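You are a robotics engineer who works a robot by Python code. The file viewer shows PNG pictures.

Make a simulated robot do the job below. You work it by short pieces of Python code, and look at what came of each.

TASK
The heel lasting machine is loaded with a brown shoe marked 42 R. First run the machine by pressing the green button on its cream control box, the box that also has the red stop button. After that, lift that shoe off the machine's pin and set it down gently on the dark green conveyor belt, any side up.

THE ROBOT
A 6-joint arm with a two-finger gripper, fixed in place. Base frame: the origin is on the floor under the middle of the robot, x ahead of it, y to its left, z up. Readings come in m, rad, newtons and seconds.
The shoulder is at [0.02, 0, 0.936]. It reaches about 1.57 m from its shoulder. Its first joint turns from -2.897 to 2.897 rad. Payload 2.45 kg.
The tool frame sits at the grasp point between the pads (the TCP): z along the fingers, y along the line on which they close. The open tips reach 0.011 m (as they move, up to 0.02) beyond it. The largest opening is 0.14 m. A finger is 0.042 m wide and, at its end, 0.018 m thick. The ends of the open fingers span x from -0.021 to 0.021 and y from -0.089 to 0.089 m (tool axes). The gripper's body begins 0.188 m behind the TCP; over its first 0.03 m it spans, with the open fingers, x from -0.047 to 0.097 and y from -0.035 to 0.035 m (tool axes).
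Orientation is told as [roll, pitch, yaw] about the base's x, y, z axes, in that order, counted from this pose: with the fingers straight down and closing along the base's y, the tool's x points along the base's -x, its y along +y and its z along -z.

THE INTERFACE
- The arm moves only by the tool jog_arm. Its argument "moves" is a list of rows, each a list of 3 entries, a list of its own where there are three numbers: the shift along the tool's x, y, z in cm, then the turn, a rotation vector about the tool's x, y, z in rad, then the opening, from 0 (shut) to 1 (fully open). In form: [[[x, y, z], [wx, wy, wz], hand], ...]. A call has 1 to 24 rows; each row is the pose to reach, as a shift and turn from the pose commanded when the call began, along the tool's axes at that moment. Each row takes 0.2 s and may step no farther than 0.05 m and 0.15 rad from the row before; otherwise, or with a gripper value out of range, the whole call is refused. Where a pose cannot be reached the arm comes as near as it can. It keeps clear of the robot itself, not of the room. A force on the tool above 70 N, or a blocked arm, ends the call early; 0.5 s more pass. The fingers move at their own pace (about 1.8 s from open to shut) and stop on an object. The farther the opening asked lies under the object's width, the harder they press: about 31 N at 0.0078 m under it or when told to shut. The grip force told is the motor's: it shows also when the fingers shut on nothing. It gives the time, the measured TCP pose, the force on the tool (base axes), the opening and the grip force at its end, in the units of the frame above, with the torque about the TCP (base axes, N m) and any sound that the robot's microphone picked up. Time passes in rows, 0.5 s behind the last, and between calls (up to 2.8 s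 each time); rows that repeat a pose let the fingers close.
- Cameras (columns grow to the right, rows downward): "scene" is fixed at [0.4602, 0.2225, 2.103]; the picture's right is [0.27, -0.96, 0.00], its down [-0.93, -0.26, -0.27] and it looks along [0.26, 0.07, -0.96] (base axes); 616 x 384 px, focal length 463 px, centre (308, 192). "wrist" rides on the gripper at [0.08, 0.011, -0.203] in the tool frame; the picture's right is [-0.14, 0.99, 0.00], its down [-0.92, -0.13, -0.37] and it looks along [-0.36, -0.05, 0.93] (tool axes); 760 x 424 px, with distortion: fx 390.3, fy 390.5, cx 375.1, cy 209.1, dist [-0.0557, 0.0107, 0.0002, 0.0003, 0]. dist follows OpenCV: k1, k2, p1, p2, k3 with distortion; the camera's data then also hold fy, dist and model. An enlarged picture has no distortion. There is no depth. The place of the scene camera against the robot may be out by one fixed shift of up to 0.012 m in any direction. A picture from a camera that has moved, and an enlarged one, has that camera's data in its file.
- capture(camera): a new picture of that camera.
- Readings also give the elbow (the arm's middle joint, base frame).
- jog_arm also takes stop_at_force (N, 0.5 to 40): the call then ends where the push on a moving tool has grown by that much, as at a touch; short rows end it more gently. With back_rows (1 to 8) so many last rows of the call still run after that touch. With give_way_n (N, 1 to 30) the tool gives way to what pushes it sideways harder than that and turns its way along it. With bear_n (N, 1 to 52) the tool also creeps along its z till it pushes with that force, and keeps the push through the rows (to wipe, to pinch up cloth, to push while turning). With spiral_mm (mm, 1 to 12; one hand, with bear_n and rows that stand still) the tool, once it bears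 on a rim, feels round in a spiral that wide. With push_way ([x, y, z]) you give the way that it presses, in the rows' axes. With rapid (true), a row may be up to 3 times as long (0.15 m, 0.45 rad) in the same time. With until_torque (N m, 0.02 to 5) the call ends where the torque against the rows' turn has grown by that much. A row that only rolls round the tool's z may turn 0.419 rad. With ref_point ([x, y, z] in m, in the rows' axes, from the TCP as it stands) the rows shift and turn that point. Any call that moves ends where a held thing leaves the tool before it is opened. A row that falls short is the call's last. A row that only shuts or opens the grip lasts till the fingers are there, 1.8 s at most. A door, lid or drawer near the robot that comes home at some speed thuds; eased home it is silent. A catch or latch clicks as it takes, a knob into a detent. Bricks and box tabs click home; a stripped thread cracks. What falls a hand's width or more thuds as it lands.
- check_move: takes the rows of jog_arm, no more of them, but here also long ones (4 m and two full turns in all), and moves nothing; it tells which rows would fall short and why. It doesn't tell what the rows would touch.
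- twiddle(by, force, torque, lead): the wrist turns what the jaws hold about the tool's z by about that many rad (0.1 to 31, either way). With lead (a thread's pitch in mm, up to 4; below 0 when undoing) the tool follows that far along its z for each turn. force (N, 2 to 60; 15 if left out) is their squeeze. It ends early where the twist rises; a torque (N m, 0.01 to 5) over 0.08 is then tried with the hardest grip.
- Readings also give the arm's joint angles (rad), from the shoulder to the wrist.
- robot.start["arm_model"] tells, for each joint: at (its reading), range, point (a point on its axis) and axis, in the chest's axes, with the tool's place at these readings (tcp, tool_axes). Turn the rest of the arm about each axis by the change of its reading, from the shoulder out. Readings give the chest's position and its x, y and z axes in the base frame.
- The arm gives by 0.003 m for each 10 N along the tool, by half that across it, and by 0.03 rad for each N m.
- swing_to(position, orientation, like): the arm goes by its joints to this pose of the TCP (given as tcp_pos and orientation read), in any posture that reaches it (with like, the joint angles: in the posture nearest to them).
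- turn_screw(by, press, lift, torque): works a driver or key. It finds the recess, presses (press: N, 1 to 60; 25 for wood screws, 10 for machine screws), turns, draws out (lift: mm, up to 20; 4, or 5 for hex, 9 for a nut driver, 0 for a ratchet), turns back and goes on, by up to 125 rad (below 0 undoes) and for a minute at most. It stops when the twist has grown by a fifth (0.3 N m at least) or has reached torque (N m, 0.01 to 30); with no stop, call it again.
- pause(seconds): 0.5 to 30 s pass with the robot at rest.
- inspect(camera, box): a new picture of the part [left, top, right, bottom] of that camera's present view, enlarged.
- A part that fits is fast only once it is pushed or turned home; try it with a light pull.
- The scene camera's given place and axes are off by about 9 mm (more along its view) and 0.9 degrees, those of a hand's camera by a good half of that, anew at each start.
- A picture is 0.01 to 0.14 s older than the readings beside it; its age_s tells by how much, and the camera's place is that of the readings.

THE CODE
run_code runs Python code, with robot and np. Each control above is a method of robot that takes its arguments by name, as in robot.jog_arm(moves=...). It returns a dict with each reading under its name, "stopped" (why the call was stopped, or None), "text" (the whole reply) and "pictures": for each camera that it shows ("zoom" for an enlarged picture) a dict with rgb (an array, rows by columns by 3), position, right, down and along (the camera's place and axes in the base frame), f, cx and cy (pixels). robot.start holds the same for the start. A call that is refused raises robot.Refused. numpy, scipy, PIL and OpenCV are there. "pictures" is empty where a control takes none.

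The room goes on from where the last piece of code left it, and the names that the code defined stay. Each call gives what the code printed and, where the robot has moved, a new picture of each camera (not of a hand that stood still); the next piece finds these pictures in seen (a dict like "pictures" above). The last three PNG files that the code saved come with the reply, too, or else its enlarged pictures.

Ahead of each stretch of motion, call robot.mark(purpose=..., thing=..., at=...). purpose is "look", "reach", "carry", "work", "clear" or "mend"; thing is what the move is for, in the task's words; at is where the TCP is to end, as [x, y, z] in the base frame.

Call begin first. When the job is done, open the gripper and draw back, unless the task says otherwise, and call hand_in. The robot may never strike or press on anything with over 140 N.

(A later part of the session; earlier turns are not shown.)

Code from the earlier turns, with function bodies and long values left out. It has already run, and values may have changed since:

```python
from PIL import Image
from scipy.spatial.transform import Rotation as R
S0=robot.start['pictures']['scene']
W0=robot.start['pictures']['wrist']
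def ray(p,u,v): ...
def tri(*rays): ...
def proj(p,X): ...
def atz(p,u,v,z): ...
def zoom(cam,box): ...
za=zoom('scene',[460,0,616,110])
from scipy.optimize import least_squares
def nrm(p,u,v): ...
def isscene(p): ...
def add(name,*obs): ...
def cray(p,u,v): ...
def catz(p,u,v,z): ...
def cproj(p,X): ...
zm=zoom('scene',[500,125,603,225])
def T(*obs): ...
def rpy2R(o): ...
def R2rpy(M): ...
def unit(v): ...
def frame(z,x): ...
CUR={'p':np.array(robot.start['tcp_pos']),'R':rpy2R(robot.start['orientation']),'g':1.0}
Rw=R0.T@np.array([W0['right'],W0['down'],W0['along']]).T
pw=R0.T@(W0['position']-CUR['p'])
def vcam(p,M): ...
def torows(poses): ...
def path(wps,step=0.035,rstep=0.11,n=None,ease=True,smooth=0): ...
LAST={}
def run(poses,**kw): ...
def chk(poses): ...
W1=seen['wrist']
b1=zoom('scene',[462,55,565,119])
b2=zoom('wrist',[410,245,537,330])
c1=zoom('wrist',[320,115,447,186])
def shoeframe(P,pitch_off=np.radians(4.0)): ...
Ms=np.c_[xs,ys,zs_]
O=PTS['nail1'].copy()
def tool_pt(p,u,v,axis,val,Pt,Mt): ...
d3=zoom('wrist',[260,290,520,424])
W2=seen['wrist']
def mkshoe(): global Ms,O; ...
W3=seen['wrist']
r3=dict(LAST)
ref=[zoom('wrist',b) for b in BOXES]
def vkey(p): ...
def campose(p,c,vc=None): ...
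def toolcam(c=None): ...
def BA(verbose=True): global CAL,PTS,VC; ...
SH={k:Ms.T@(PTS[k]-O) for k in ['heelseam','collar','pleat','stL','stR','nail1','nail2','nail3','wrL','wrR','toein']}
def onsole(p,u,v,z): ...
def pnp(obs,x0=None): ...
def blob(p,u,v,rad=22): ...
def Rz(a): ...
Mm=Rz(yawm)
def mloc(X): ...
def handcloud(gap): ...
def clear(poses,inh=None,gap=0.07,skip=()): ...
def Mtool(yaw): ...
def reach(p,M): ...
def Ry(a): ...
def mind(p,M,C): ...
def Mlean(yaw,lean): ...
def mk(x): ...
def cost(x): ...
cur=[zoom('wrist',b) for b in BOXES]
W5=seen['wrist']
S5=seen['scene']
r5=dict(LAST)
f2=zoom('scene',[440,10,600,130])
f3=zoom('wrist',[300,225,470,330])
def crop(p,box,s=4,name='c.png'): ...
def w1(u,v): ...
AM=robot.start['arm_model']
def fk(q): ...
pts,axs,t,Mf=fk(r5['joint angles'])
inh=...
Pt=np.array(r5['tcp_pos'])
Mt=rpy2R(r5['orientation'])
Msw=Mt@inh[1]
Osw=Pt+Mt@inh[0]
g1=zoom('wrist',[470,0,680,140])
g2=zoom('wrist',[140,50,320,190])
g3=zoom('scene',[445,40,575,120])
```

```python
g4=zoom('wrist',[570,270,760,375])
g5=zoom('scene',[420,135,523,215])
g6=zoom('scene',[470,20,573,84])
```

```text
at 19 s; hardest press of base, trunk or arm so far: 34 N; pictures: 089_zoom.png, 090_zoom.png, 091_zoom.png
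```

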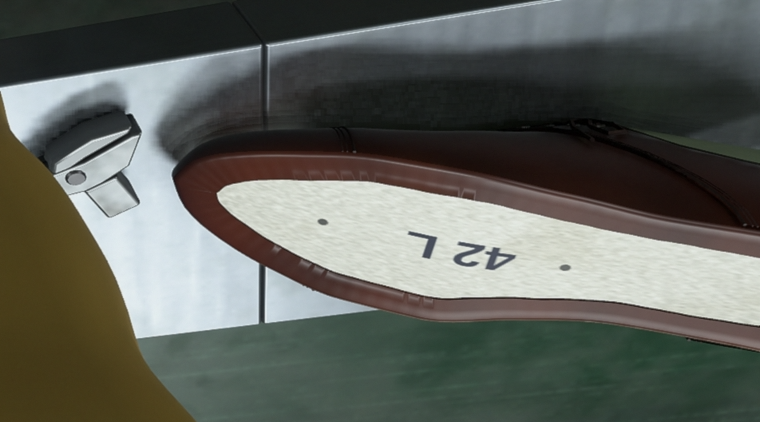

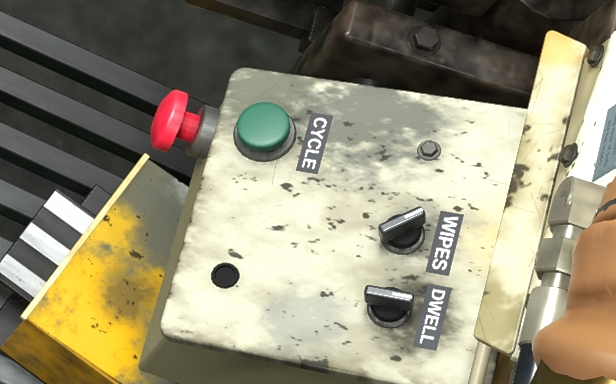

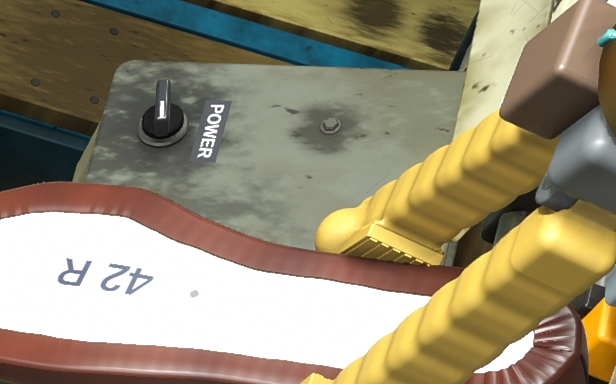

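```python
add('button',(g1,263,318,2),(g5,264,125,2));add('bhole',(g1,519,249),(g5,225,275),(W1,352,68.5,0.7))
for i,(a,b) in enumerate([((204,232),(333,115)),((319,209),(319,173)),((316,238),(296,169)),((205,261),(309,111))]): add(f'cy{i}',(g1,*a),(g5,*b))
add('cy1',(c1,257,95,2));add('cy2',(c1,301,65,2))
for i,(a,b,c_,d) in enumerate([((262,72),(424,58),(222,377),(577,326)),((363,48),(408,122),(169,313),(532,259)),((381,81),(380,120),(196,297),(558,248)),((281,105),(397,56),(249,362),(601,315))]): add(f'ht{i}',(g2,*a),(b1,*b),(b2,*c_,2),(d3,*d))
for i,(a,b) in enumerate([((188,303),(231,101)),((267,286),(215,163)),((279,304),(190,162)),((201,322),(205,100))]): add(f'pw{i}',(g2,*a),(g6,*b))
add('pw1',(b2,499,358,2));add('pw2',(b2,521,345,2))
add('L2',(g4,565,267));add('L3',(g4,322,222));add('seamA',(g4,262,323,2));add('seamB',(g4,264,45,2));add('pump',(g2,476,314,2));add('flower',(cur[2],391,104,3))
BA(['button','nail1','pintip','pinbase','blockA','blockB','rest2','rest3','rest4','rest5','seamA','seamB','seam39','clothc','cy0','cy1','cy2','cy3','bhole','ht0','pump','L2','flower'])
def pnpw(obs,o0,M0):
    def f(x):
        Q=M0@R.from_rotvec(x[3:]).as_matrix();out=[]
        for k,p,u,v in obs:
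            o,M=campose(p,CAL);q=M.T@(o0+x[:3]+Q@SH[k]-o);out.append((q[:2]/q[2]-nrm(p,u,v))/(0.0008 if isscene(p) else 0.0012))
        return np.concatenate(out)
    s=least_squares(f,np.zeros(6),x_scale=0.01);Q=M0@R.from_rotvec(s.x[3:]).as_matrix();o=o0+s.x[:3]
    ypr=np.degrees(R.from_matrix(Q).as_euler('ZYX'))
    print('O',o.round(4),'yaw,pitch(+toe down),roll',ypr.round(2),'hole(machine)',mloc(o+Q@HOLE).round(4),'res',s.fun.round(1));return o,Q
HOLE=np.array([-0.0005,0,-0.088])
ow=[('nail1',cur[1],330,155),('nail2',f3,352,178),('nail3',f3,372,335),('pleat',cur[1],313,13),('wrL',f3,206,291),('Rleg',f3,333,306),('four',f3,336,231),('heelseam',cur[0],344,348)]
os_=[('nail2',g3,272,140),('nail3',g3,112,117),('Rleg',g6,57,283),('four',g6,153,279)]
pnpw(ow,Osw,Msw);Osw,Msw=pnpw(ow+os_,Osw,Msw)
```

```text
cal [-0.004   0.0028 -0.0043  0.0099  0.0105  0.0107  0.0012  0.004   0.005
 -0.008  -0.0036  0.0027] 
sd [0.0033 0.0029 0.0036 0.0021 0.0023 0.0021 0.0004 0.0016 0.0017 0.002
 0.0016 0.0021] 
pad [ 0.0168  0.0481 -0.0182] rms 0.41
(np.float64(0.6725), np.float64(0.1298), np.float64(1.3428)) [ 0.      0.      0.0003  0.0001 -0.0004 -0.0006]
(np.float64(0.876), np.float64(0.1411), np.float64(1.3024)) [-0.0004 -0.0001 -0.0004 -0.0002  0.0008 -0.    ]
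(np.float64(1.0277), np.float64(0.0407), np.float64(1.1783)) [-0.0002 -0.0003  0.0008 -0.001   0.0007  0.0002]
(np.float64(1.0341), np.float64(-0.0108), np.float64(1.0874)) [ 0.0005  0.0001 -0.0004  0.0005 -0.0003 -0.0003]
(np.float64(1.1244), np.float64(-0.2507), np.float64(1.2819)) [ 0.0001  0.0003 -0.0001  0.0007  0.0004  0.0002]
button       [ 1.0241 -0.0993  0.8368] [0.0009 0.0007 0.0026] 0.8
nail1        [ 1.0494 -0.1105  0.9224] [0.0009 0.0007 0.0023] 0.5
L2           [0.7679 0.3993 0.7767] [0.0014 0.0017 0.0032] 0.1
seamA        [0.8563 0.511  0.701 ] [0.0016 0.0022 0.0038] 0.5
seamB        [0.8562 0.3126 0.7005] [0.0013 0.0015 0.0034] 0.8
clothc       [1.1236 0.5917 0.6961] [0.0048 0.0045 0.0078] 0.0
flower       [1.3042 0.3373 0.7069] [0.0027 0.003  0.0049] 0.7
pintip       [ 1.1747 -0.2608  0.9721] [0.0012 0.0013 0.0024] 0.4
pinbase      [ 1.1741 -0.2602  0.9467] [0.0013 0.0014 0.0025] 0.4
blockA       [ 1.1592 -0.2856  0.9428] [0.0012 0.0014 0.0026] 0.9
pump         [ 1.354  -0.1325  0.8402] [0.0017 0.0012 0.0034] 1.0
rest2        [ 1.1765 -0.0662  1.0008] [0.0023 0.0016 0.0033] 1.1
rest3        [ 1.1763 -0.087   0.998 ] [0.0021 0.0016 0.0031] 0.5
rest4        [ 1.2032 -0.0678  1.0011] [0.0025 0.0016 0.0033] 0.1
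rest5        [ 1.2041 -0.0896  0.9984] [0.0023 0.0016 0.0031] 0.5
seam39       [1.2894 0.7129 0.692 ] [0.0054 0.0049 0.0073] 0.0
blockB       [ 1.1625 -0.2315  0.9437] [0.0014 0.0017 0.0028] 0.6
bhole        [ 0.9291 -0.0958  0.8256] [0.001  0.0008 0.0027] 0.6
cy0          [ 1.0415 -0.1384  0.8392] [0.0009 0.0009 0.003 ] 0.2
cy1          [ 1.0016 -0.135   0.8401] [0.0009 0.0008 0.0027] 1.0
cy2          [ 1.0023 -0.1235  0.8354] [0.0009 0.0008 0.0027] 0.3
cy3          [ 1.0418 -0.1261  0.8341] [0.0009 0.0009 0.003 ] 0.8
ht0          [ 1.3728 -0.2459  0.8729] [0.0015 0.0012 0.0029] 0.6
O [ 1.1653 -0.1804  1.1182] yaw,pitch(+toe down),roll [72.89 29.96 -8.69] hole(machine) [0.0306 0.0095 1.043 ] res [-0.7 -0.2  0.2 -0.   0.1  1.5 -0.3  1.9  0.3  0.3 -0.1 -0.9 -0.1 -1.3
  0.6 -1.3]
O [ 1.1652 -0.1805  1.1184] yaw,pitch(+toe down),roll [72.97 30.11 -8.9 ] hole(machine) [0.0302 0.0092 1.0435] res [ -0.5  -0.2   0.9  -0.6   0.9   0.6  -0.3   2.    1.1  -0.1   0.7  -1.6
   0.6  -1.9   0.4  -1.2  -0.7  -0.3  -0.6  -0.2   2.  -11.2  -0.8  -0.8]
at 19 s; hardest press of base, trunk or arm so far: 34 N; pictures: none, as the robot has not moved
```

```python
mkshoe()
SH={k:Ms.T@(PTS[k]-O) for k in ['heelseam','collar','pleat','stL','stR','nail1','nail2','nail3','wrL','wrR','toein']}
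SH['wrR']=onsole(ref[2],552,234,0.006);SH['Rleg']=onsole(ref[2],343,338,0.008);SH['four']=onsole(ref[2],331,161,0.0075)
SH['pl']=onsole(ref[0],473,363,0.001);SH['pl2']=onsole(ref[0],245,293,0.002);SH['wrL']=onsole(ref[2],205,283,0.0085)
PIN=(PTS['pintip']+PTS['pinbase'])/2;PIN[2]=PTS['pintip'][2]
rc=np.mean([PTS[f'rest{i}'] for i in range(8)],0);print('PIN',PIN,'rest',rc,mloc(rc),np.degrees(np.arctan2(*(rc-PIN)[1::-1])))
def toolpose(p):
    C=np.array([p['right'],p['down'],p['along']]).T;U,_,Vt=np.linalg.svd(C@Rw.T);M=U@Vt;return np.array(p['position'])-M@pw,M
pt,Mt=toolpose(W5);print(pt,R2rpy(Mt),CUR['p'])
CUR.update(p=pt,R=Mt)
inh=pnp(ow);a_s=inh[1].T@np.array([0,1.,0]);print('axis in shoe',a_s,'TCP in shoe',inh[1].T@-inh[0])
def mw(x,y,z): return np.array([PIN[0],PIN[1],0])+Mm@np.array([x,y,z])
def Mpiv(lean,pitch,roll=0):
    Msx=Mm@R.from_euler('ZYX',[0,np.radians(pitch),np.radians(roll)]).as_matrix();y=Msx@a_s
    z=-(Mm@np.array([np.sin(np.radians(lean)),0,np.cos(np.radians(lean))]));z=unit(z-y*(z@y));return np.c_[np.cross(y,z),y,z]
Ma=R.from_euler('x',-0.2).as_matrix()@Mt;Ma=Ma@R.from_euler('z',-0.08).as_matrix()
pa=pt+np.array([0.001,0.0,0.0]);pb=mw(0.072,0,1.07);Mb=Mpiv(25,18,-1.5);print(R2rpy(Mb))
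ps=path([(pa,Ma,0),(pb,Mb,0)],step=0.008,rstep=0.05,smooth=2);print(len(ps))
print(np.array([np.r_[p-0.32*M[:,2],reach(p,M)] for p,M,g in ps]).round(3));clear(ps);chk(ps)
```

```text
[[ 0.87660454 -0.47234336  0.09195775]
 [ 0.47016596  0.79999091 -0.37277141]
 [ 0.10251073  0.37000852  0.92335543]] [ 1.04940132 -0.11047138  0.9224006 ]
heelseam [-0.0519  0.0002  0.0007]
collar [-0.0464  0.0003 -0.0596]
pleat [-0.0349  0.0001  0.0022]
stL [ 0.0469 -0.0336  0.0003]
stR [ 0.0476  0.0375 -0.001 ]
nail2 [0.0992 0.     0.0061]
nail3 [0.1894 0.     0.0066]
wrL [ 0.1408 -0.0299  0.0094]
wrR [0.1423 0.0339 0.005 ]
toein [ 0.2343 -0.0014 -0.0021]
button [-0.0353  0.029  -0.0775]
Elab [-0.037  -0.004  -0.0888]
boxbolt [ 0.0098 -0.0537 -0.0869]
blockB [ 0.1583 -0.0515 -0.0135]
pintip [ 0.1855 -0.0799  0.0031]
rest0 [0.0748 0.0521 0.1094]
rest1 [0.0847 0.0351 0.0996]
rest3 [0.1071 0.0503 0.0915]
PIN [ 1.17443478 -0.26052983  0.97207868] rest [ 1.18991709 -0.07763793  1.00495929] [ 0.18353792 -0.00172573  1.00495929] 85.16128677107925
[ 1.1736994  -0.15291367  1.09065115] [-0.10970541 -0.10991325  1.41631823] [ 1.1741 -0.1553  1.0901]
origin [ 0.0254  0.0007 -0.0305] rot deg [-1.22 37.02 -3.27] sd [0.0003 0.0001 0.0013] [0.67 0.23 0.2 ] res [-1.  -0.2  0.3 -0.   0.   1.7 -0.3  2.3  0.5  0.3 -0.1 -0.9 -0.1 -1.5
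  0.7 -1.5]
axis in shoe [-0.05970429  0.99821413  0.00198885] TCP in shoe [ 0.03859391  0.00163727 -0.0090198 ]
[-0.00497542  0.43559166  1.55793517]
14
[[ 1.134 -0.177  1.407  1.222]
 [ 1.134 -0.167  1.408  1.221]
 [ 1.135 -0.154  1.408  1.22 ]
 [ 1.135 -0.14   1.408  1.219]
 [ 1.135 -0.128  1.406  1.217]
 [ 1.138 -0.117  1.404  1.217]
 [ 1.144 -0.106  1.4    1.22 ]
 [ 1.15  -0.097  1.396  1.224]
 [ 1.156 -0.088  1.39   1.226]
 [ 1.162 -0.08   1.384  1.229]
 [ 1.168 -0.071  1.377  1.232]
 [ 1.174 -0.063  1.369  1.234]
 [ 1.178 -0.057  1.363  1.235]
 [ 1.18  -0.054  1.36   1.236]]
[((np.float64(0.021), 13), ('hand', 'wip1')), ((np.float64(0.025), 13), ('hand', 'wip-1')), ((np.float64(0.042), 13), ('hand', 'blue1')), ((np.float64(0.048), 13), ('hand', 'blue-1')), ((np.float64(0.063), 13), ('hand', 'yel1')), ((np.float64(0.066), 2), ('hand', 'rest')), ((np.float64(0.066), 13), ('hand', 'guard-1'))]
every row is in reach
at 19 s; hardest press of base, trunk or arm so far: 34 N; pictures: scene, wrist
```

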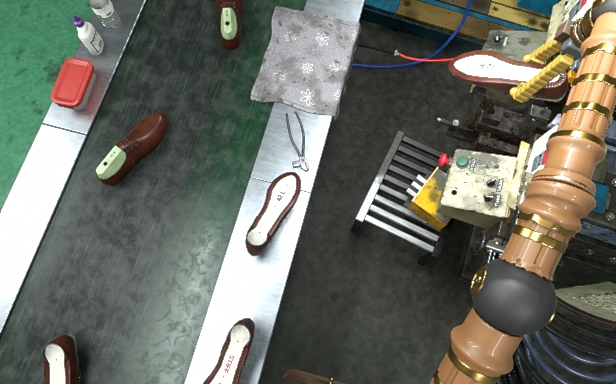

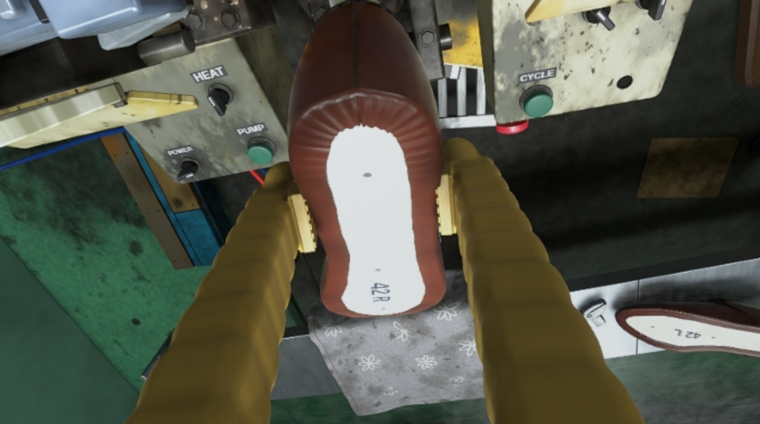

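```python
robot.mark(purpose='mend',thing='brown shoe 42 R: level it on the toe rest, wrist away from the machine',at=pb.tolist())
r=run(ps,stop_at_force=14)
h0=zoom('wrist',[270,0,470,150]);h1=zoom('wrist',[270,120,500,270]);h2=zoom('wrist',[280,270,530,424])
```

```text
t: 21.4
tcp_pos: [1.177, -0.167, 1.087]
orientation: [-0.115, 0.174, 1.49]
force: [0.4, -0.1, -6.4]
ft_torque: [-0.09, 0.14, 0.01]
finger_gap: 0.0681
grasp_force: 27.2
joint angles: [0.096, 0.908, 0.0, 0.62, -0.171, 1.496, -1.593]
elbow: [0.6001, -0.0533, 1.3273]
joints allow a turn about the tool's z of: [4.538, -1.396]
chest position: [0.0006, 0.0002, 0.9364]
chest axes: [[1.0, -0.0004, -0.0003], [0.0004, 1.0, 0.0], [0.0003, 0.0, 1.0]]
hardest press of base, trunk or arm so far: 34 N
stops so far: 2, the hardest at 91 N
stopped in row 9: the force on the tool passed its limit at 91 N (the readings are from after the stop); the commanded pose is now the measured one
at 21 s; hardest force stop 91 N; hardest press of base, trunk or arm so far: 34 N; pictures: scene, wrist, 095_zoom.png, 096_zoom.png, 097_zoom.png
```

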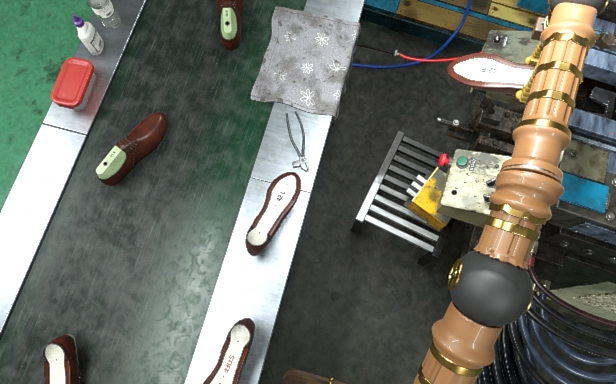

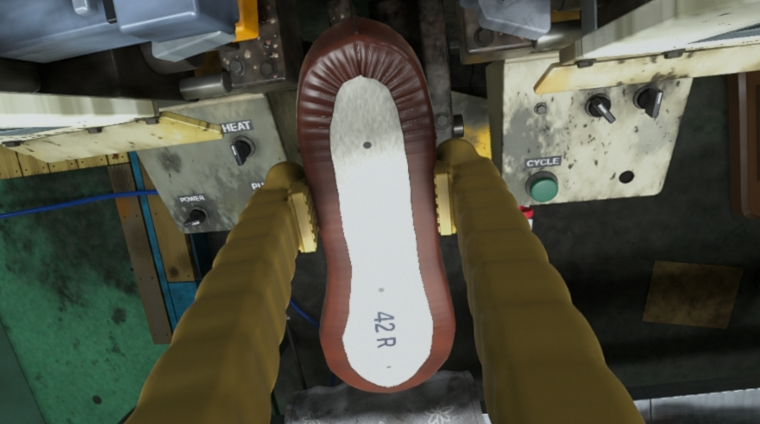

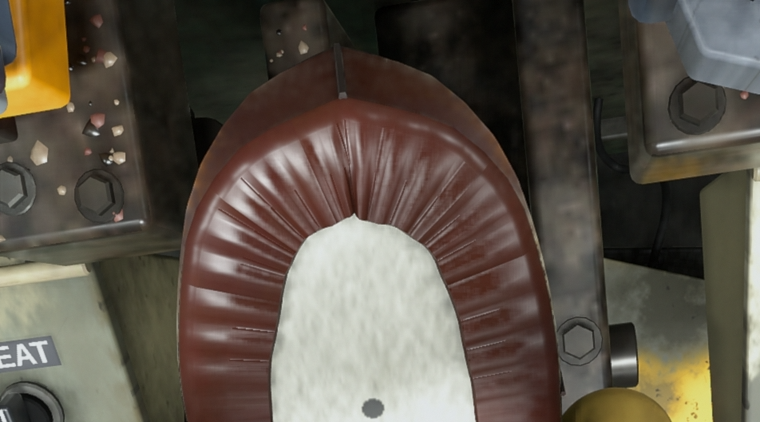

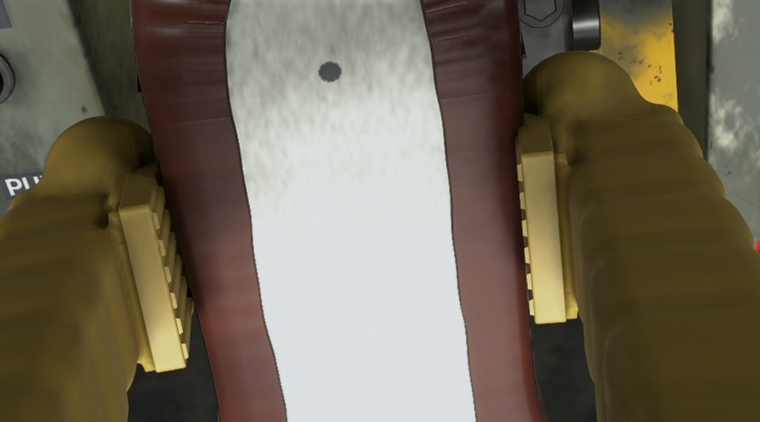

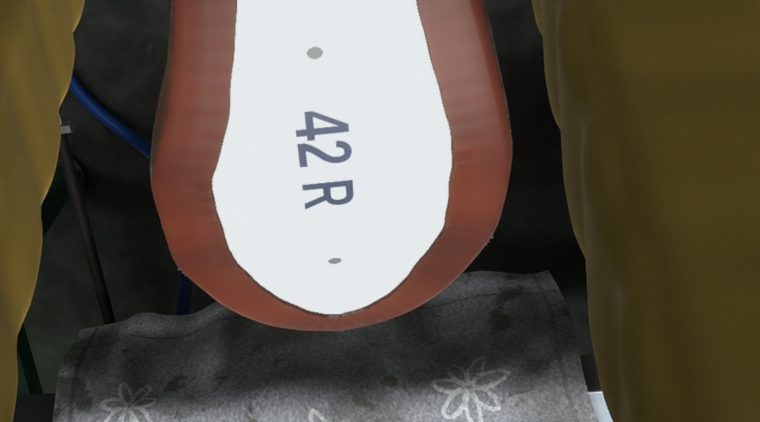

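```python
W6=seen['wrist'];S6=seen['scene'];r6=dict(LAST)
i1=zoom('scene',[513,0,616,64])
i2=zoom('scene',[513,50,616,114])
i3=zoom('scene',[440,0,616,130])
print(toolpose(W6)[0],R2rpy(toolpose(W6)[1]))
```

```text
[ 1.17681608 -0.16418291  1.08712874] [-0.11750998  0.17515567  1.48864057]
at 21 s; hardest press of base, trunk or arm so far: 34 N; pictures: 099_zoom.png, 100_zoom.png, 101_zoom.png
```

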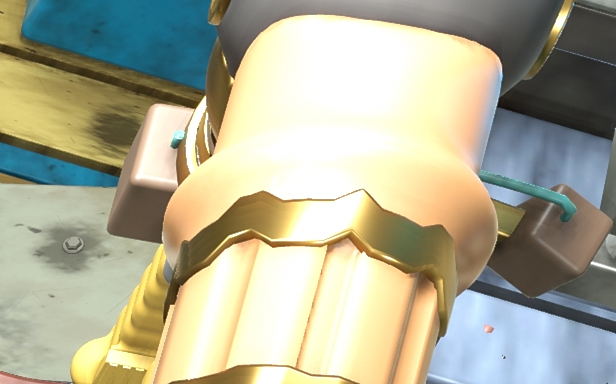

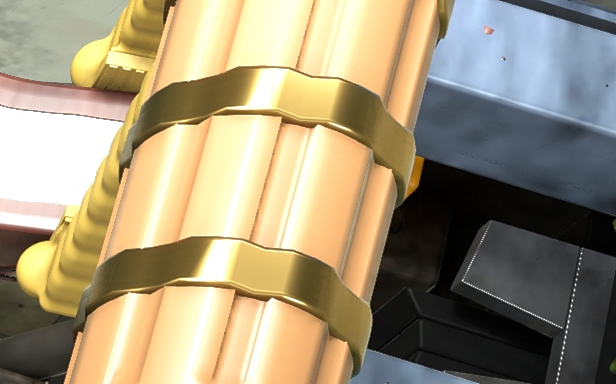

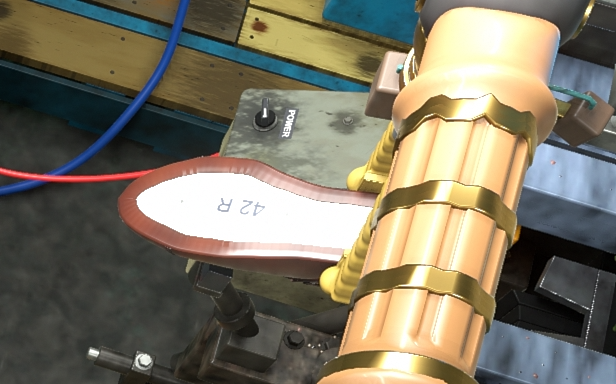

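```python
for W,p,o in [(W0,robot.start['tcp_pos'],robot.start['orientation']),(W1,[0.9589,0.0204,1.1389],[-0.297,-0.274,-0.469]),(W2,[1.0736,-0.082,1.0031],[-0.384,-0.095,-0.487]),(W3,r3['tcp_pos'],r3['orientation']),(W5,r5['tcp_pos'],r5['orientation']),(W6,r6['tcp_pos'],r6['orientation'])]:
    M=rpy2R(o);print((M.T@(W['position']-np.array(p))).round(4),(M.T@W['along']).round(4),(M.T@W['right']).round(4))
print('cam track');
for i,(p,M,g) in enumerate(ps): print(i+1,(p+M@pw).round(4),(p+M@np.array([0.1,0,-0.235])).round(4),(p-0.32*M[:,2]).round(3),p.round(4),R2rpy(M).round(3))
print(W5['position'],W6['position'])
Image.fromarray(za['rgb']).crop((430,0,616,260)).resize((744,1040),Image.BICUBIC).save('t1.png')
crop(W1,(0,300,500,424),2,'t2.png')
```

```text
[ 0.0826  0.0114 -0.204 ] [-0.3669 -0.0488  0.929 ] [-0.1366  0.9907 -0.0018]
[ 0.0795  0.0109 -0.2043] [-0.3637 -0.0507  0.9301] [-1.393e-01  9.903e-01 -4.000e-04]
[ 0.0809  0.0118 -0.2029] [-0.3649 -0.0505  0.9297] [-1.376e-01  9.905e-01 -3.000e-04]
[ 0.0817  0.0106 -0.2039] [-0.3645 -0.0487  0.9299] [-0.1362  0.9907 -0.0015]
[ 0.0794  0.0126 -0.2047] [-0.3629 -0.0511  0.9305] [-1.377e-01  9.905e-01  6.000e-04]
[ 0.0796  0.0123 -0.2047] [-0.3656 -0.0515  0.9294] [-1.377e-01  9.905e-01  5.000e-04]
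cam track
1 [ 1.1251 -0.248   1.2834] [ 1.1298 -0.2693  1.3137] [ 1.134 -0.177  1.407] [ 1.1738 -0.1529  1.0907] [-0.112 -0.094  1.422]
2 [ 1.1264 -0.2421  1.2865] [ 1.1314 -0.2623  1.3175] [ 1.134 -0.167  1.408] [ 1.1739 -0.1529  1.0907] [-0.117 -0.061  1.436]
3 [ 1.1281 -0.234   1.2903] [ 1.1335 -0.2527  1.3222] [ 1.135 -0.154  1.408] [ 1.1741 -0.1529  1.0907] [-0.122 -0.017  1.453]
4 [ 1.1297 -0.226   1.2936] [ 1.1353 -0.2432  1.3263] [ 1.135 -0.14   1.408] [ 1.1744 -0.1532  1.0905] [-0.127  0.028  1.47 ]
5 [ 1.1312 -0.2189  1.296 ] [ 1.1372 -0.2345  1.3294] [ 1.135 -0.128  1.406] [ 1.1747 -0.1545  1.0898] [-0.131  0.072  1.486]
6 [ 1.1339 -0.2125  1.2976] [ 1.1403 -0.2265  1.3316] [ 1.138 -0.117  1.404] [ 1.1752 -0.1568  1.0884] [-0.127  0.117  1.498]
7 [ 1.1386 -0.2066  1.2987] [ 1.1456 -0.2191  1.3332] [ 1.144 -0.106  1.4  ] [ 1.1757 -0.1601  1.0865] [-0.111  0.162  1.504]
8 [ 1.1433 -0.2017  1.2987] [ 1.151  -0.2126  1.3335] [ 1.15  -0.097  1.396] [ 1.1763 -0.1644  1.084 ] [-0.095  0.208  1.511]
9 [ 1.1481 -0.1971  1.298 ] [ 1.1565 -0.2064  1.3331] [ 1.156 -0.088  1.39 ] [ 1.177  -0.1692  1.0813] [-0.079  0.253  1.518]
10 [ 1.1529 -0.1924  1.2967] [ 1.162  -0.2001  1.3321] [ 1.162 -0.08   1.384] [ 1.1777 -0.174   1.0785] [-0.062  0.297  1.526]
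11 [ 1.1576 -0.1876  1.295 ] [ 1.1674 -0.1938  1.3305] [ 1.168 -0.071  1.377] [ 1.1784 -0.1787  1.0758] [-0.044  0.342  1.535]
12 [ 1.1624 -0.1828  1.2928] [ 1.1728 -0.1873  1.3283] [ 1.174 -0.063  1.369] [ 1.1791 -0.1835  1.073 ] [-0.026  0.387  1.546]
13 [ 1.1659 -0.1791  1.2908] [ 1.1769 -0.1825  1.3263] [ 1.178 -0.057  1.363] [ 1.1796 -0.1871  1.071 ] [-0.012  0.42   1.554]
14 [ 1.1676 -0.1774  1.2897] [ 1.1788 -0.1802  1.3252] [ 1.18  -0.054  1.36 ] [ 1.1798 -0.1887  1.07  ] [-0.005  0.436  1.558]
[ 1.1244 -0.2507  1.2819] [ 1.1379 -0.2074  1.2997]
at 21 s; hardest press of base, trunk or arm so far: 34 N; pictures: t1.png, t2.png
```

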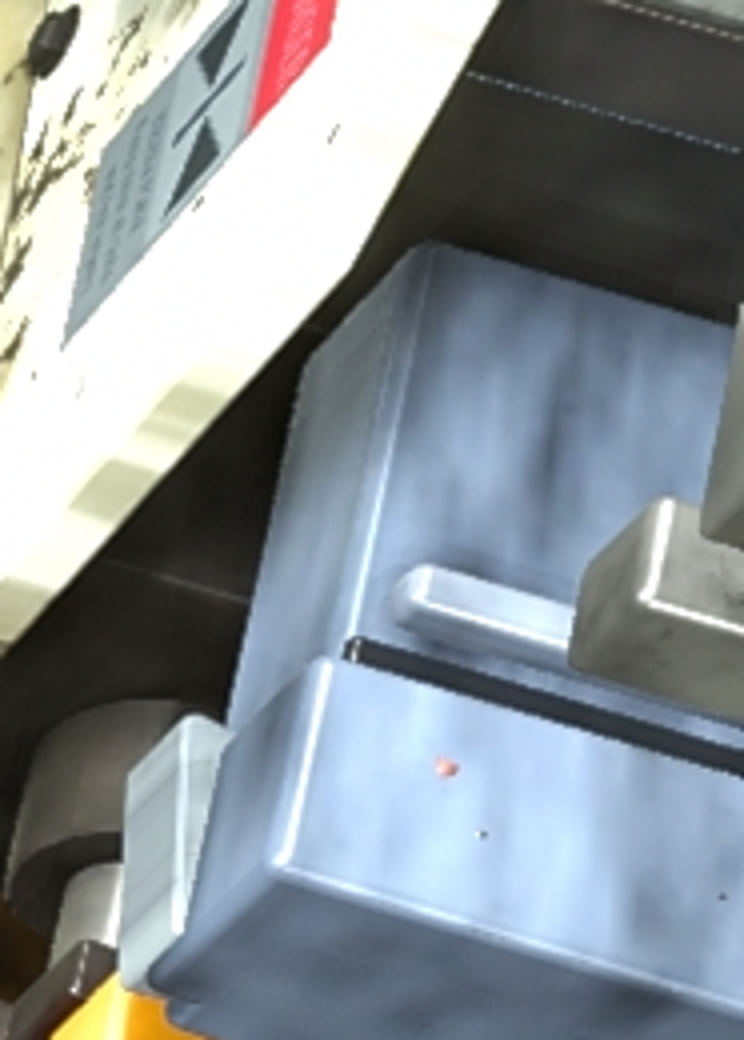

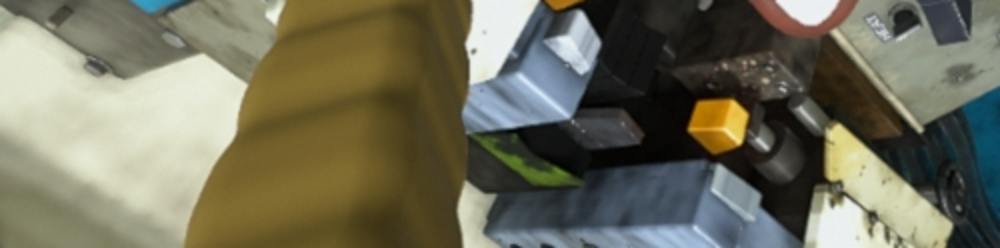

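```python
pw=np.array([0.0804,0.0114,-0.2036]);al=unit([-0.3648,-0.0502,0.9298]);ri=np.array([-0.1375,0.9905,-0.0004]);ri=unit(ri-al*(ri@al));Rw=np.c_[ri,np.cross(al,ri),al]
j1=zoom('wrist',[490,80,690,215])
j2=zoom('wrist',[150,90,290,230])
j3=zoom('scene',[445,45,548,125])
```

```text
at 21 s; hardest press of base, trunk or arm so far: 34 N; pictures: 102_zoom.png, 103_zoom.png, 104_zoom.png
```

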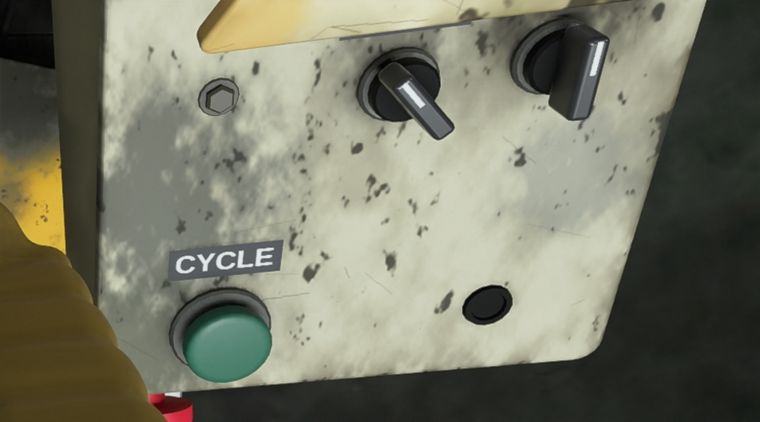

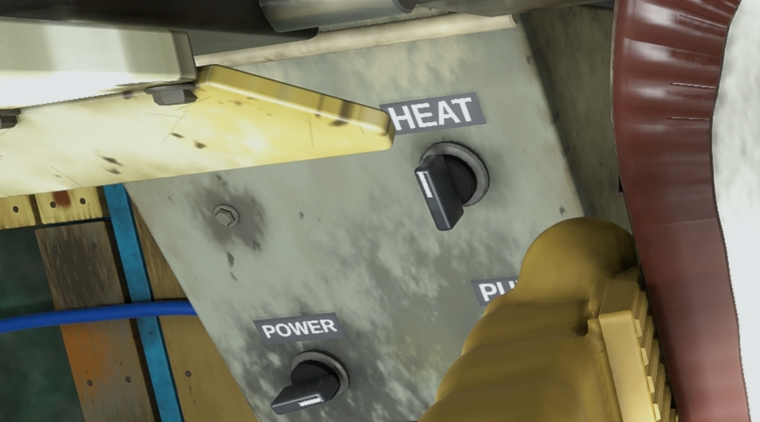

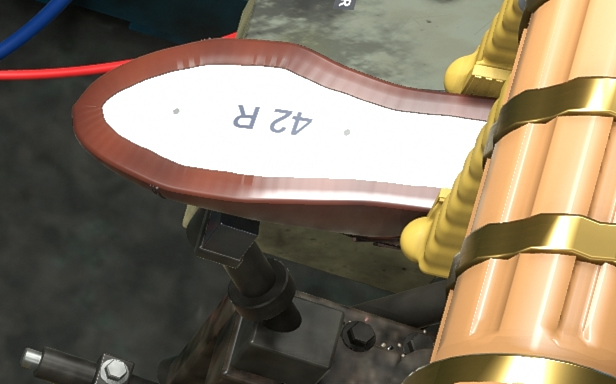

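```python
add('button',(j1,228,344,2));add('bhole',(j1,487,305));add('boxbolt',(j1,220,98,2),(g5,429,149,2));add('boltG',(j2,225,217,2),(g6,331,125,2))
for i,a in enumerate([(168,249),(283,240),(282,271),(168,280)]): add(f'cy{i}',(j1,*a))
add('ht1',(j2,475,92));add('ht2',(j2,487,124))
for i,a in enumerate([(253,321),(335,312),(345,335),(264,345)]): add(f'pw{i}',(j2,*a))
BA(['button','nail1','pintip','pinbase','rest2','rest3','rest4','rest5','seamA','seamB','seam39','clothc','cy0','cy1','cy2','cy3','bhole'])
def mkSH():
    global SH,PIN
    mkshoe()
    SH={k:Ms.T@(PTS[k]-O) for k in ['heelseam','collar','pleat','stL','stR','nail1','nail2','nail3','wrL','wrR','toein']}
    SH['wrR']=onsole(ref[2],552,234,0.006);SH['Rleg']=onsole(ref[2],343,338,0.008);SH['four']=onsole(ref[2],331,161,0.0075)
    SH['pl']=onsole(ref[0],473,363,0.001);SH['pl2']=onsole(ref[0],245,293,0.002);SH['wrL']=onsole(ref[2],205,283,0.0085)
    PIN=(PTS['pintip']+PTS['pinbase'])/2;PIN[2]=PTS['pintip'][2];print('PIN',PIN)
mkSH()
ow=[('nail1',h1,329.5,71.5),('nail2',h2,314.5,52.5),('nail3',h2,335,260.5),('pleat',h0,354,214),('wrL',h2,212,178),('Rleg',h2,305,210),('four',h2,305,111),('heelseam',h0,342,98),('pl',h0,448,287),('pl2',h0,297,245)]
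inh=pnp(ow);a_s=inh[1].T@np.array([0,1.,0]);print('axis in shoe',a_s,'TCP in shoe',inh[1].T@-inh[0])
Osw,Msw=pnpw(ow,Osw,Msw);Osw,Msw=pnpw(ow+[('nail2',j3,347,132),('nail3',j3,176,111),('Rleg',j3,233,127),('four',j3,313,123)],Osw,Msw)
pt,Mt=toolpose(W6);print(pt,R2rpy(Mt));print('rest in shoe',Msw.T@(np.mean([PTS[f'rest{i}'] for i in (2,3,4,5)],0)-Osw))
```

```text
cal [-0.0039  0.0032 -0.005   0.0102  0.0103  0.01    0.0011  0.0041  0.0045
 -0.0083 -0.0028  0.0024] 
sd [0.0032 0.0028 0.0034 0.002  0.0022 0.002  0.0004 0.0013 0.0016 0.0019
 0.0015 0.002 ] 
pad [ 0.0164  0.047  -0.0225] rms 0.42
(np.float64(0.6725), np.float64(0.1298), np.float64(1.3428)) [-0.      0.      0.0002 -0.0001 -0.0002 -0.0004]
(np.float64(0.876), np.float64(0.1411), np.float64(1.3024)) [-0.0004 -0.0002 -0.0004 -0.0002  0.0008 -0.0001]
(np.float64(1.0277), np.float64(0.0407), np.float64(1.1783)) [-0.0001 -0.0003  0.0008 -0.001   0.0006  0.0003]
(np.float64(1.0341), np.float64(-0.0108), np.float64(1.0874)) [ 0.0007  0.0001 -0.0004  0.0004 -0.0003 -0.0003]
(np.float64(1.1244), np.float64(-0.2507), np.float64(1.2819)) [ 0.0004  0.0004 -0.0001  0.001  -0.0005  0.0004]
(np.float64(1.1379), np.float64(-0.2074), np.float64(1.2997)) [-0.0005 -0.0001  0.     -0.0002  0.0011 -0.0006]
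button       [ 1.0244 -0.099   0.8372] [0.0007 0.0007 0.0023] 0.7
nail1        [ 1.0496 -0.1102  0.9229] [0.0007 0.0007 0.002 ] 0.5
seamA        [0.8561 0.5112 0.7019] [0.0015 0.0022 0.0036] 0.6
seamB        [0.8561 0.3128 0.7012] [0.0012 0.0015 0.0032] 0.8
clothc       [1.1233 0.5921 0.6971] [0.0047 0.0045 0.0078] 0.0
pintip       [ 1.1751 -0.2606  0.9725] [0.001  0.0013 0.0022] 0.4
pinbase      [ 1.1745 -0.2599  0.9472] [0.0011 0.0014 0.0023] 0.4
rest2        [ 1.1767 -0.0659  1.0013] [0.0023 0.0016 0.0032] 1.1
rest3        [ 1.1765 -0.0867  0.9985] [0.002  0.0016 0.0029] 0.5
rest4        [ 1.2034 -0.0674  1.0017] [0.0025 0.0016 0.0031] 0.1
rest5        [ 1.2043 -0.0892  0.999 ] [0.0022 0.0016 0.0029] 0.5
seam39       [1.289  0.7134 0.693 ] [0.0054 0.0049 0.0072] 0.0
bhole        [ 0.9294 -0.0954  0.826 ] [0.0009 0.0008 0.0023] 0.7
cy0          [ 1.0419 -0.1385  0.8394] [0.0007 0.0008 0.0026] 0.7
cy1          [ 1.0019 -0.1349  0.8403] [0.0007 0.0007 0.0023] 1.0
cy2          [ 1.0025 -0.1231  0.8361] [0.0007 0.0007 0.0023] 0.6
cy3          [ 1.0422 -0.1262  0.8343] [0.0007 0.0008 0.0027] 0.9
[[ 0.8769039  -0.47179963  0.09189476]
 [ 0.469711    0.80052853 -0.37219033]
 [ 0.10203488  0.36953913  0.92359608]] [ 1.04963274 -0.11020455  0.92288396]
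heelseam [-0.0519  0.0002  0.0007]
collar [-0.0464  0.0003 -0.0596]
pleat [-0.0349  0.0001  0.0022]
stL [ 0.0469 -0.0336  0.0004]
stR [ 0.0477  0.0375 -0.001 ]
nail2 [0.0993 0.     0.0061]
nail3 [0.1895 0.     0.0066]
wrL [ 0.1409 -0.0299  0.0094]
wrR [0.1424 0.0339 0.005 ]
toein [ 0.2344 -0.0014 -0.0021]
button [-0.0353  0.029  -0.0776]
Elab [-0.037  -0.004  -0.0889]
boxbolt [ 0.01   -0.0538 -0.0872]
blockB [ 0.1584 -0.0515 -0.0135]
pintip [ 0.1855 -0.0799  0.0031]
rest0 [0.0748 0.0521 0.1094]
rest1 [0.0847 0.0352 0.0997]
rest3 [0.1071 0.0503 0.0915]
PIN [ 1.17482385 -0.26025463  0.97254374]
origin [ 0.0333  0.0016 -0.0148] rot deg [-0.44 15.96 -3.35] sd [0.0001 0.0001 0.0007] [0.65 0.21 0.08] res [-0.5  2.   0.4  1.7  1.  -0.3 -1.1  3.  -0.4  1.  -0.2 -2.  -0.6 -0.
 -0.8 -0.1 -1.7 -0.5  3.9 -4.7]
axis in shoe [-5.88228541e-02  9.98268303e-01 -5.16666238e-04] TCP in shoe [ 0.03613476  0.0005252  -0.00509093]
O [ 1.1701 -0.1958  1.1081] yaw,pitch(+toe down),roll [79.63 25.32 -8.78] hole(machine) [2.5100e-02 2.0000e-04 1.0297e+00] res [-0.4  1.7  0.4  1.4  0.9 -0.3 -0.9  2.5 -0.3  0.8 -0.2 -1.7 -0.5 -0.
 -0.6 -0.1 -1.4 -0.4  3.2 -4. ]
O [ 1.1703 -0.1959  1.1065] yaw,pitch(+toe down),roll [79.79 25.03 -8.88] hole(machine) [ 2.5400e-02 -3.0000e-04  1.0279e+00] res [ -0.2   1.1   1.1   0.3   1.9  -0.6  -0.9   2.9   0.9   0.3   0.9  -2.3
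   0.3  -1.   -0.7   1.2  -2.   -0.6   3.7  -3.6   0.7  -0.4   0.7   0.
   1.8 -12.5  -0.   -2.3]
[ 1.17632395 -0.16576912  1.08795121] [-0.11621736  0.17307003  1.48984501]
rest in shoe [ 0.15395678  0.00837251 -0.04476592]
at 21 s; hardest press of base, trunk or arm so far: 34 N; pictures: none, as the robot has not moved
```

```python
CUR.update(p=pt,R=Mt)
cube=np.array([[0.086+a,0.012+b,-0.218+c] for a in(-.018,.018) for b in(-.02,.02) for c in(-.018,.018)])
def frame_u(p,M): return max(cproj(S6,X)[0] for X in cube@M.T+p)
print('now',frame_u(pt,Mt),(cube@Mt.T+pt).min(0),(cube@Mt.T+pt).max(0))
Ma=R.from_euler('x',-0.21).as_matrix()@Mt
pa=pt+np.array([0.0,0.0,0.0]);pb=mw(0.072,0,1.076);Mb=Mpiv(32,18,-1.5);print(R2rpy(Mb))
ps=path([(pa,Ma,0),(pb,Mb,0)],step=0.006,rstep=0.035,smooth=2);print(len(ps))
for p,M,g in ps: C=cube@M.T+p;print(round(frame_u(p,M)),'xmax',C[:,0].max().round(3),'ymin',C[:,1].min().round(3),'zmax',C[:,2].max().round(3),(p-0.32*M[:,2]).round(3),reach(p,M).round(3))
clear(ps);chk(ps)
```

```text
now 621.7379653252664 [ 1.11229631 -0.23239085  1.29168933] [ 1.15849136 -0.18815318  1.33768071]
[-0.00844656  0.5577029   1.55550121]
14
620 xmax 1.158 ymin -0.23 zmax 1.338 [ 1.144 -0.104  1.4  ] 1.22
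618 xmax 1.158 ymin -0.224 zmax 1.34 [ 1.144 -0.096  1.399] 1.219
614 xmax 1.158 ymin -0.217 zmax 1.341 [ 1.144 -0.086  1.396] 1.217
609 xmax 1.158 ymin -0.209 zmax 1.343 [ 1.144 -0.075  1.393] 1.215
605 xmax 1.158 ymin -0.202 zmax 1.344 [ 1.144 -0.065  1.39 ] 1.214
601 xmax 1.159 ymin -0.195 zmax 1.344 [ 1.144 -0.055  1.386] 1.212
597 xmax 1.159 ymin -0.188 zmax 1.344 [ 1.144 -0.047  1.381] 1.21
595 xmax 1.163 ymin -0.184 zmax 1.343 [ 1.15  -0.041  1.377] 1.213
592 xmax 1.168 ymin -0.181 zmax 1.342 [ 1.156 -0.036  1.372] 1.217
590 xmax 1.173 ymin -0.179 zmax 1.34 [ 1.162 -0.031  1.367] 1.221
588 xmax 1.177 ymin -0.176 zmax 1.337 [ 1.168 -0.027  1.361] 1.224
586 xmax 1.182 ymin -0.174 zmax 1.335 [ 1.174 -0.023  1.355] 1.227
585 xmax 1.186 ymin -0.172 zmax 1.332 [ 1.178 -0.02   1.35 ] 1.23
584 xmax 1.187 ymin -0.171 zmax 1.331 [ 1.18  -0.019  1.348] 1.231
[((np.float64(0.021), 13), ('hand', 'wip1')), ((np.float64(0.025), 13), ('hand', 'wip-1')), ((np.float64(0.041), 13), ('hand', 'blue1')), ((np.float64(0.048), 13), ('hand', 'blue-1')), ((np.float64(0.065), 13), ('hand', 'guard-1')), ((np.float64(0.067), 12), ('hand', 'guard1')), ((np.float64(0.067), 13), ('hand', 'yel1'))]
every row is in reach
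at 21 s; hardest press of base, trunk or arm so far: 34 N; pictures: scene, wrist
```

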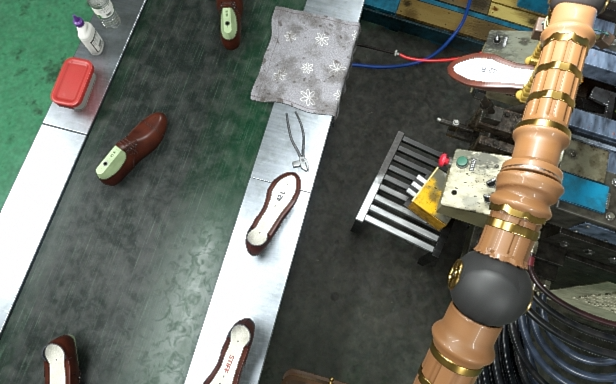

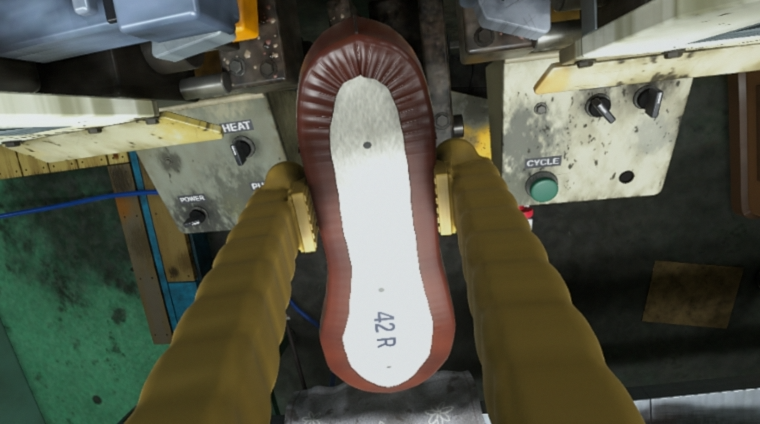

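```python
pa=pt+np.array([-0.001,0.0,-0.010]);pb=mw(0.074,0,1.072);Mb=Mpiv(32,17,-1.5)
ps=path([(pa,Ma,0),(pb,Mb,0)],step=0.004,rstep=0.024,smooth=2);print(len(ps))
print([float((cube@M.T+p)[:,2].max().round(3)) for p,M,g in ps])
robot.mark(purpose='mend',thing='brown shoe 42 R: level it on the toe rest, over the pin',at=pb.tolist())
r=run(ps,stop_at_force=12)
h0=zoom('wrist',[270,0,470,150]);h1=zoom('wrist',[270,120,500,270]);h2=zoom('wrist',[280,270,530,424])
```

```text
20
[1.338, 1.338, 1.338, 1.338, 1.338, 1.337, 1.337, 1.336, 1.336, 1.335, 1.335, 1.334, 1.334, 1.333, 1.332, 1.331, 1.33, 1.329, 1.328, 1.327]
t: 25.7
tcp_pos: [1.1795, -0.1851, 1.0725]
orientation: [-0.017, 0.553, 1.546]
force: [0.5, -0.5, -6.3]
ft_torque: [-0.03, 0.04, -0.02]
finger_gap: 0.0674
grasp_force: 26.9
joint angles: [0.016, 0.986, 0.0, 0.557, -0.552, 1.583, -1.578]
elbow: [0.6276, -0.0104, 1.2826]
joints allow a turn about the tool's z of: [4.538, -1.396]
chest position: [0.0006, 0.0002, 0.9364]
chest axes: [[1.0, -0.0004, -0.0002], [0.0004, 1.0, 0.0], [0.0002, 0.0, 1.0]]
hardest press of base, trunk or arm so far: 34 N
stops so far: 2, the hardest at 91 N
at 26 s; hardest press of base, trunk or arm so far: 34 N; pictures: scene, wrist, 108_zoom.png, 109_zoom.png, 110_zoom.png
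```

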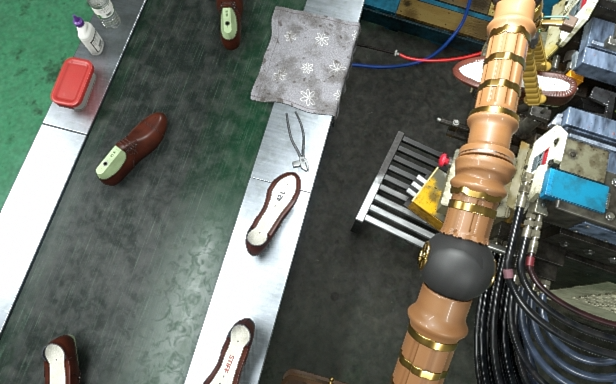

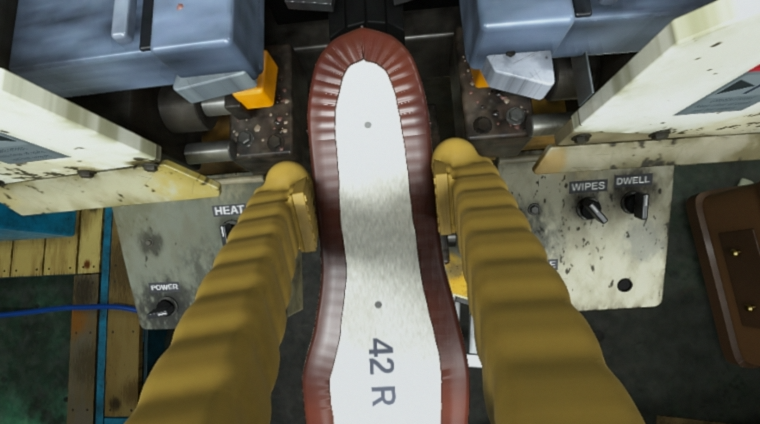

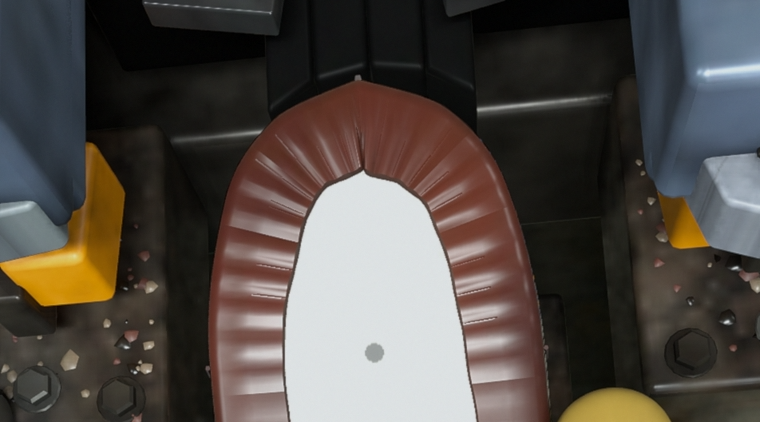

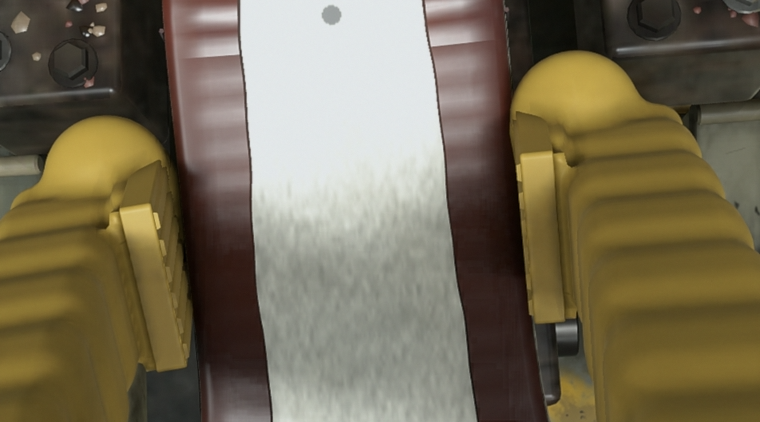

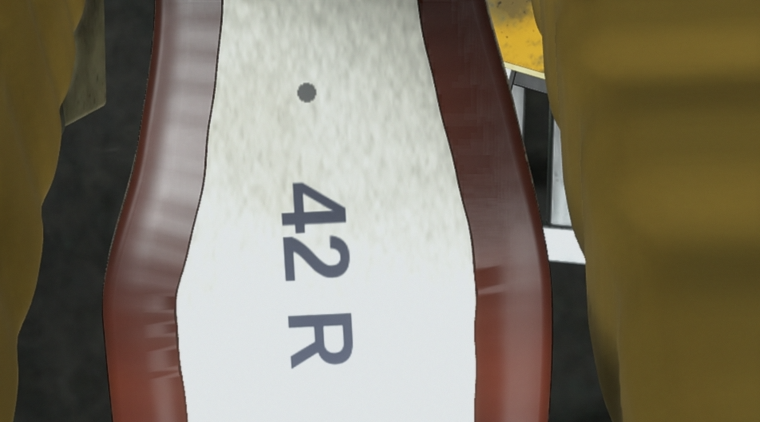

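```python
W7=seen['wrist'];r7=dict(LAST)
k1=zoom('scene',[505,62,608,126])
k2=zoom('wrist',[520,160,690,310])
k3=zoom('scene',[430,45,533,109])
ow=[('nail1',h0,374.5,352.5),('nail2',h2,306.5,92.5),('pleat',h0,364,170),('wrL',h2,177,297),('wrR',h2,475,272),('Rleg',h2,291,368),('four',h2,293,183),('heelseam',h0,358,80)]
inh=pnp(ow);a_s=inh[1].T@np.array([0,1.,0]);print('axis in shoe',a_s,'TCP in shoe',inh[1].T@-inh[0])
Osw,Msw=pnpw(ow,Osw,Msw)
for k in ['nail1','pleat','heelseam','collar']: print(k,cproj(k1,Osw+Msw@SH[k]).round())
print('hole',cproj(k1,Osw+Msw@HOLE).round(),'pin',cproj(k1,PIN).round(),'n3',cproj(k3,Osw+Msw@SH['nail3']).round())
for k in ['bhole','wip0','wip1','wip2','wip3','dw0','dw1','dw2','dw3']: print(k,cproj(k2,PTS[k]).round())
```

```text
origin [0.0383 0.0022 0.0137] rot deg [ -1.2  -15.82  -4.59] sd [0.0001 0.0001 0.0004] [0.52 0.28 0.11] res [-0.3  0.5  0.4 -1.  -0.4 -0.9  0.7  1.1 -1.3  1.3  0.1 -0.7  0.3 -0.6
  0.4  0.3]
axis in shoe [-0.07607054  0.99660274  0.03156356] TCP in shoe [0.04060251 0.00081519 0.00273482]
O [ 1.1756 -0.2248  1.0824] yaw,pitch(+toe down),roll [84.25 15.63 -3.79] hole(machine) [ 0.0111 -0.0033  0.998 ] res [-0.3  0.4  0.3 -0.9 -0.4 -0.7  0.6  0.9 -1.1  1.1  0.1 -0.6  0.3 -0.5
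  0.4  0.3]
nail1 [296. 134.]
pleat [390. 146.]
heelseam [434. 155.]
collar [383. 225.]
hole [254. 236.] pin [248. 277.] n3 [276. 154.]
bhole [430. 347.]
wip0 [271.  94.]
wip1 [270.  63.]
wip2 [378.  54.]
wip3 [378.  86.]
dw0 [394.  70.]
dw1 [398.  42.]
dw2 [507.  36.]
dw3 [503.  65.]
at 26 s; hardest press of base, trunk or arm so far: 34 N; pictures: 112_zoom.png, 113_zoom.png, 114_zoom.png
```

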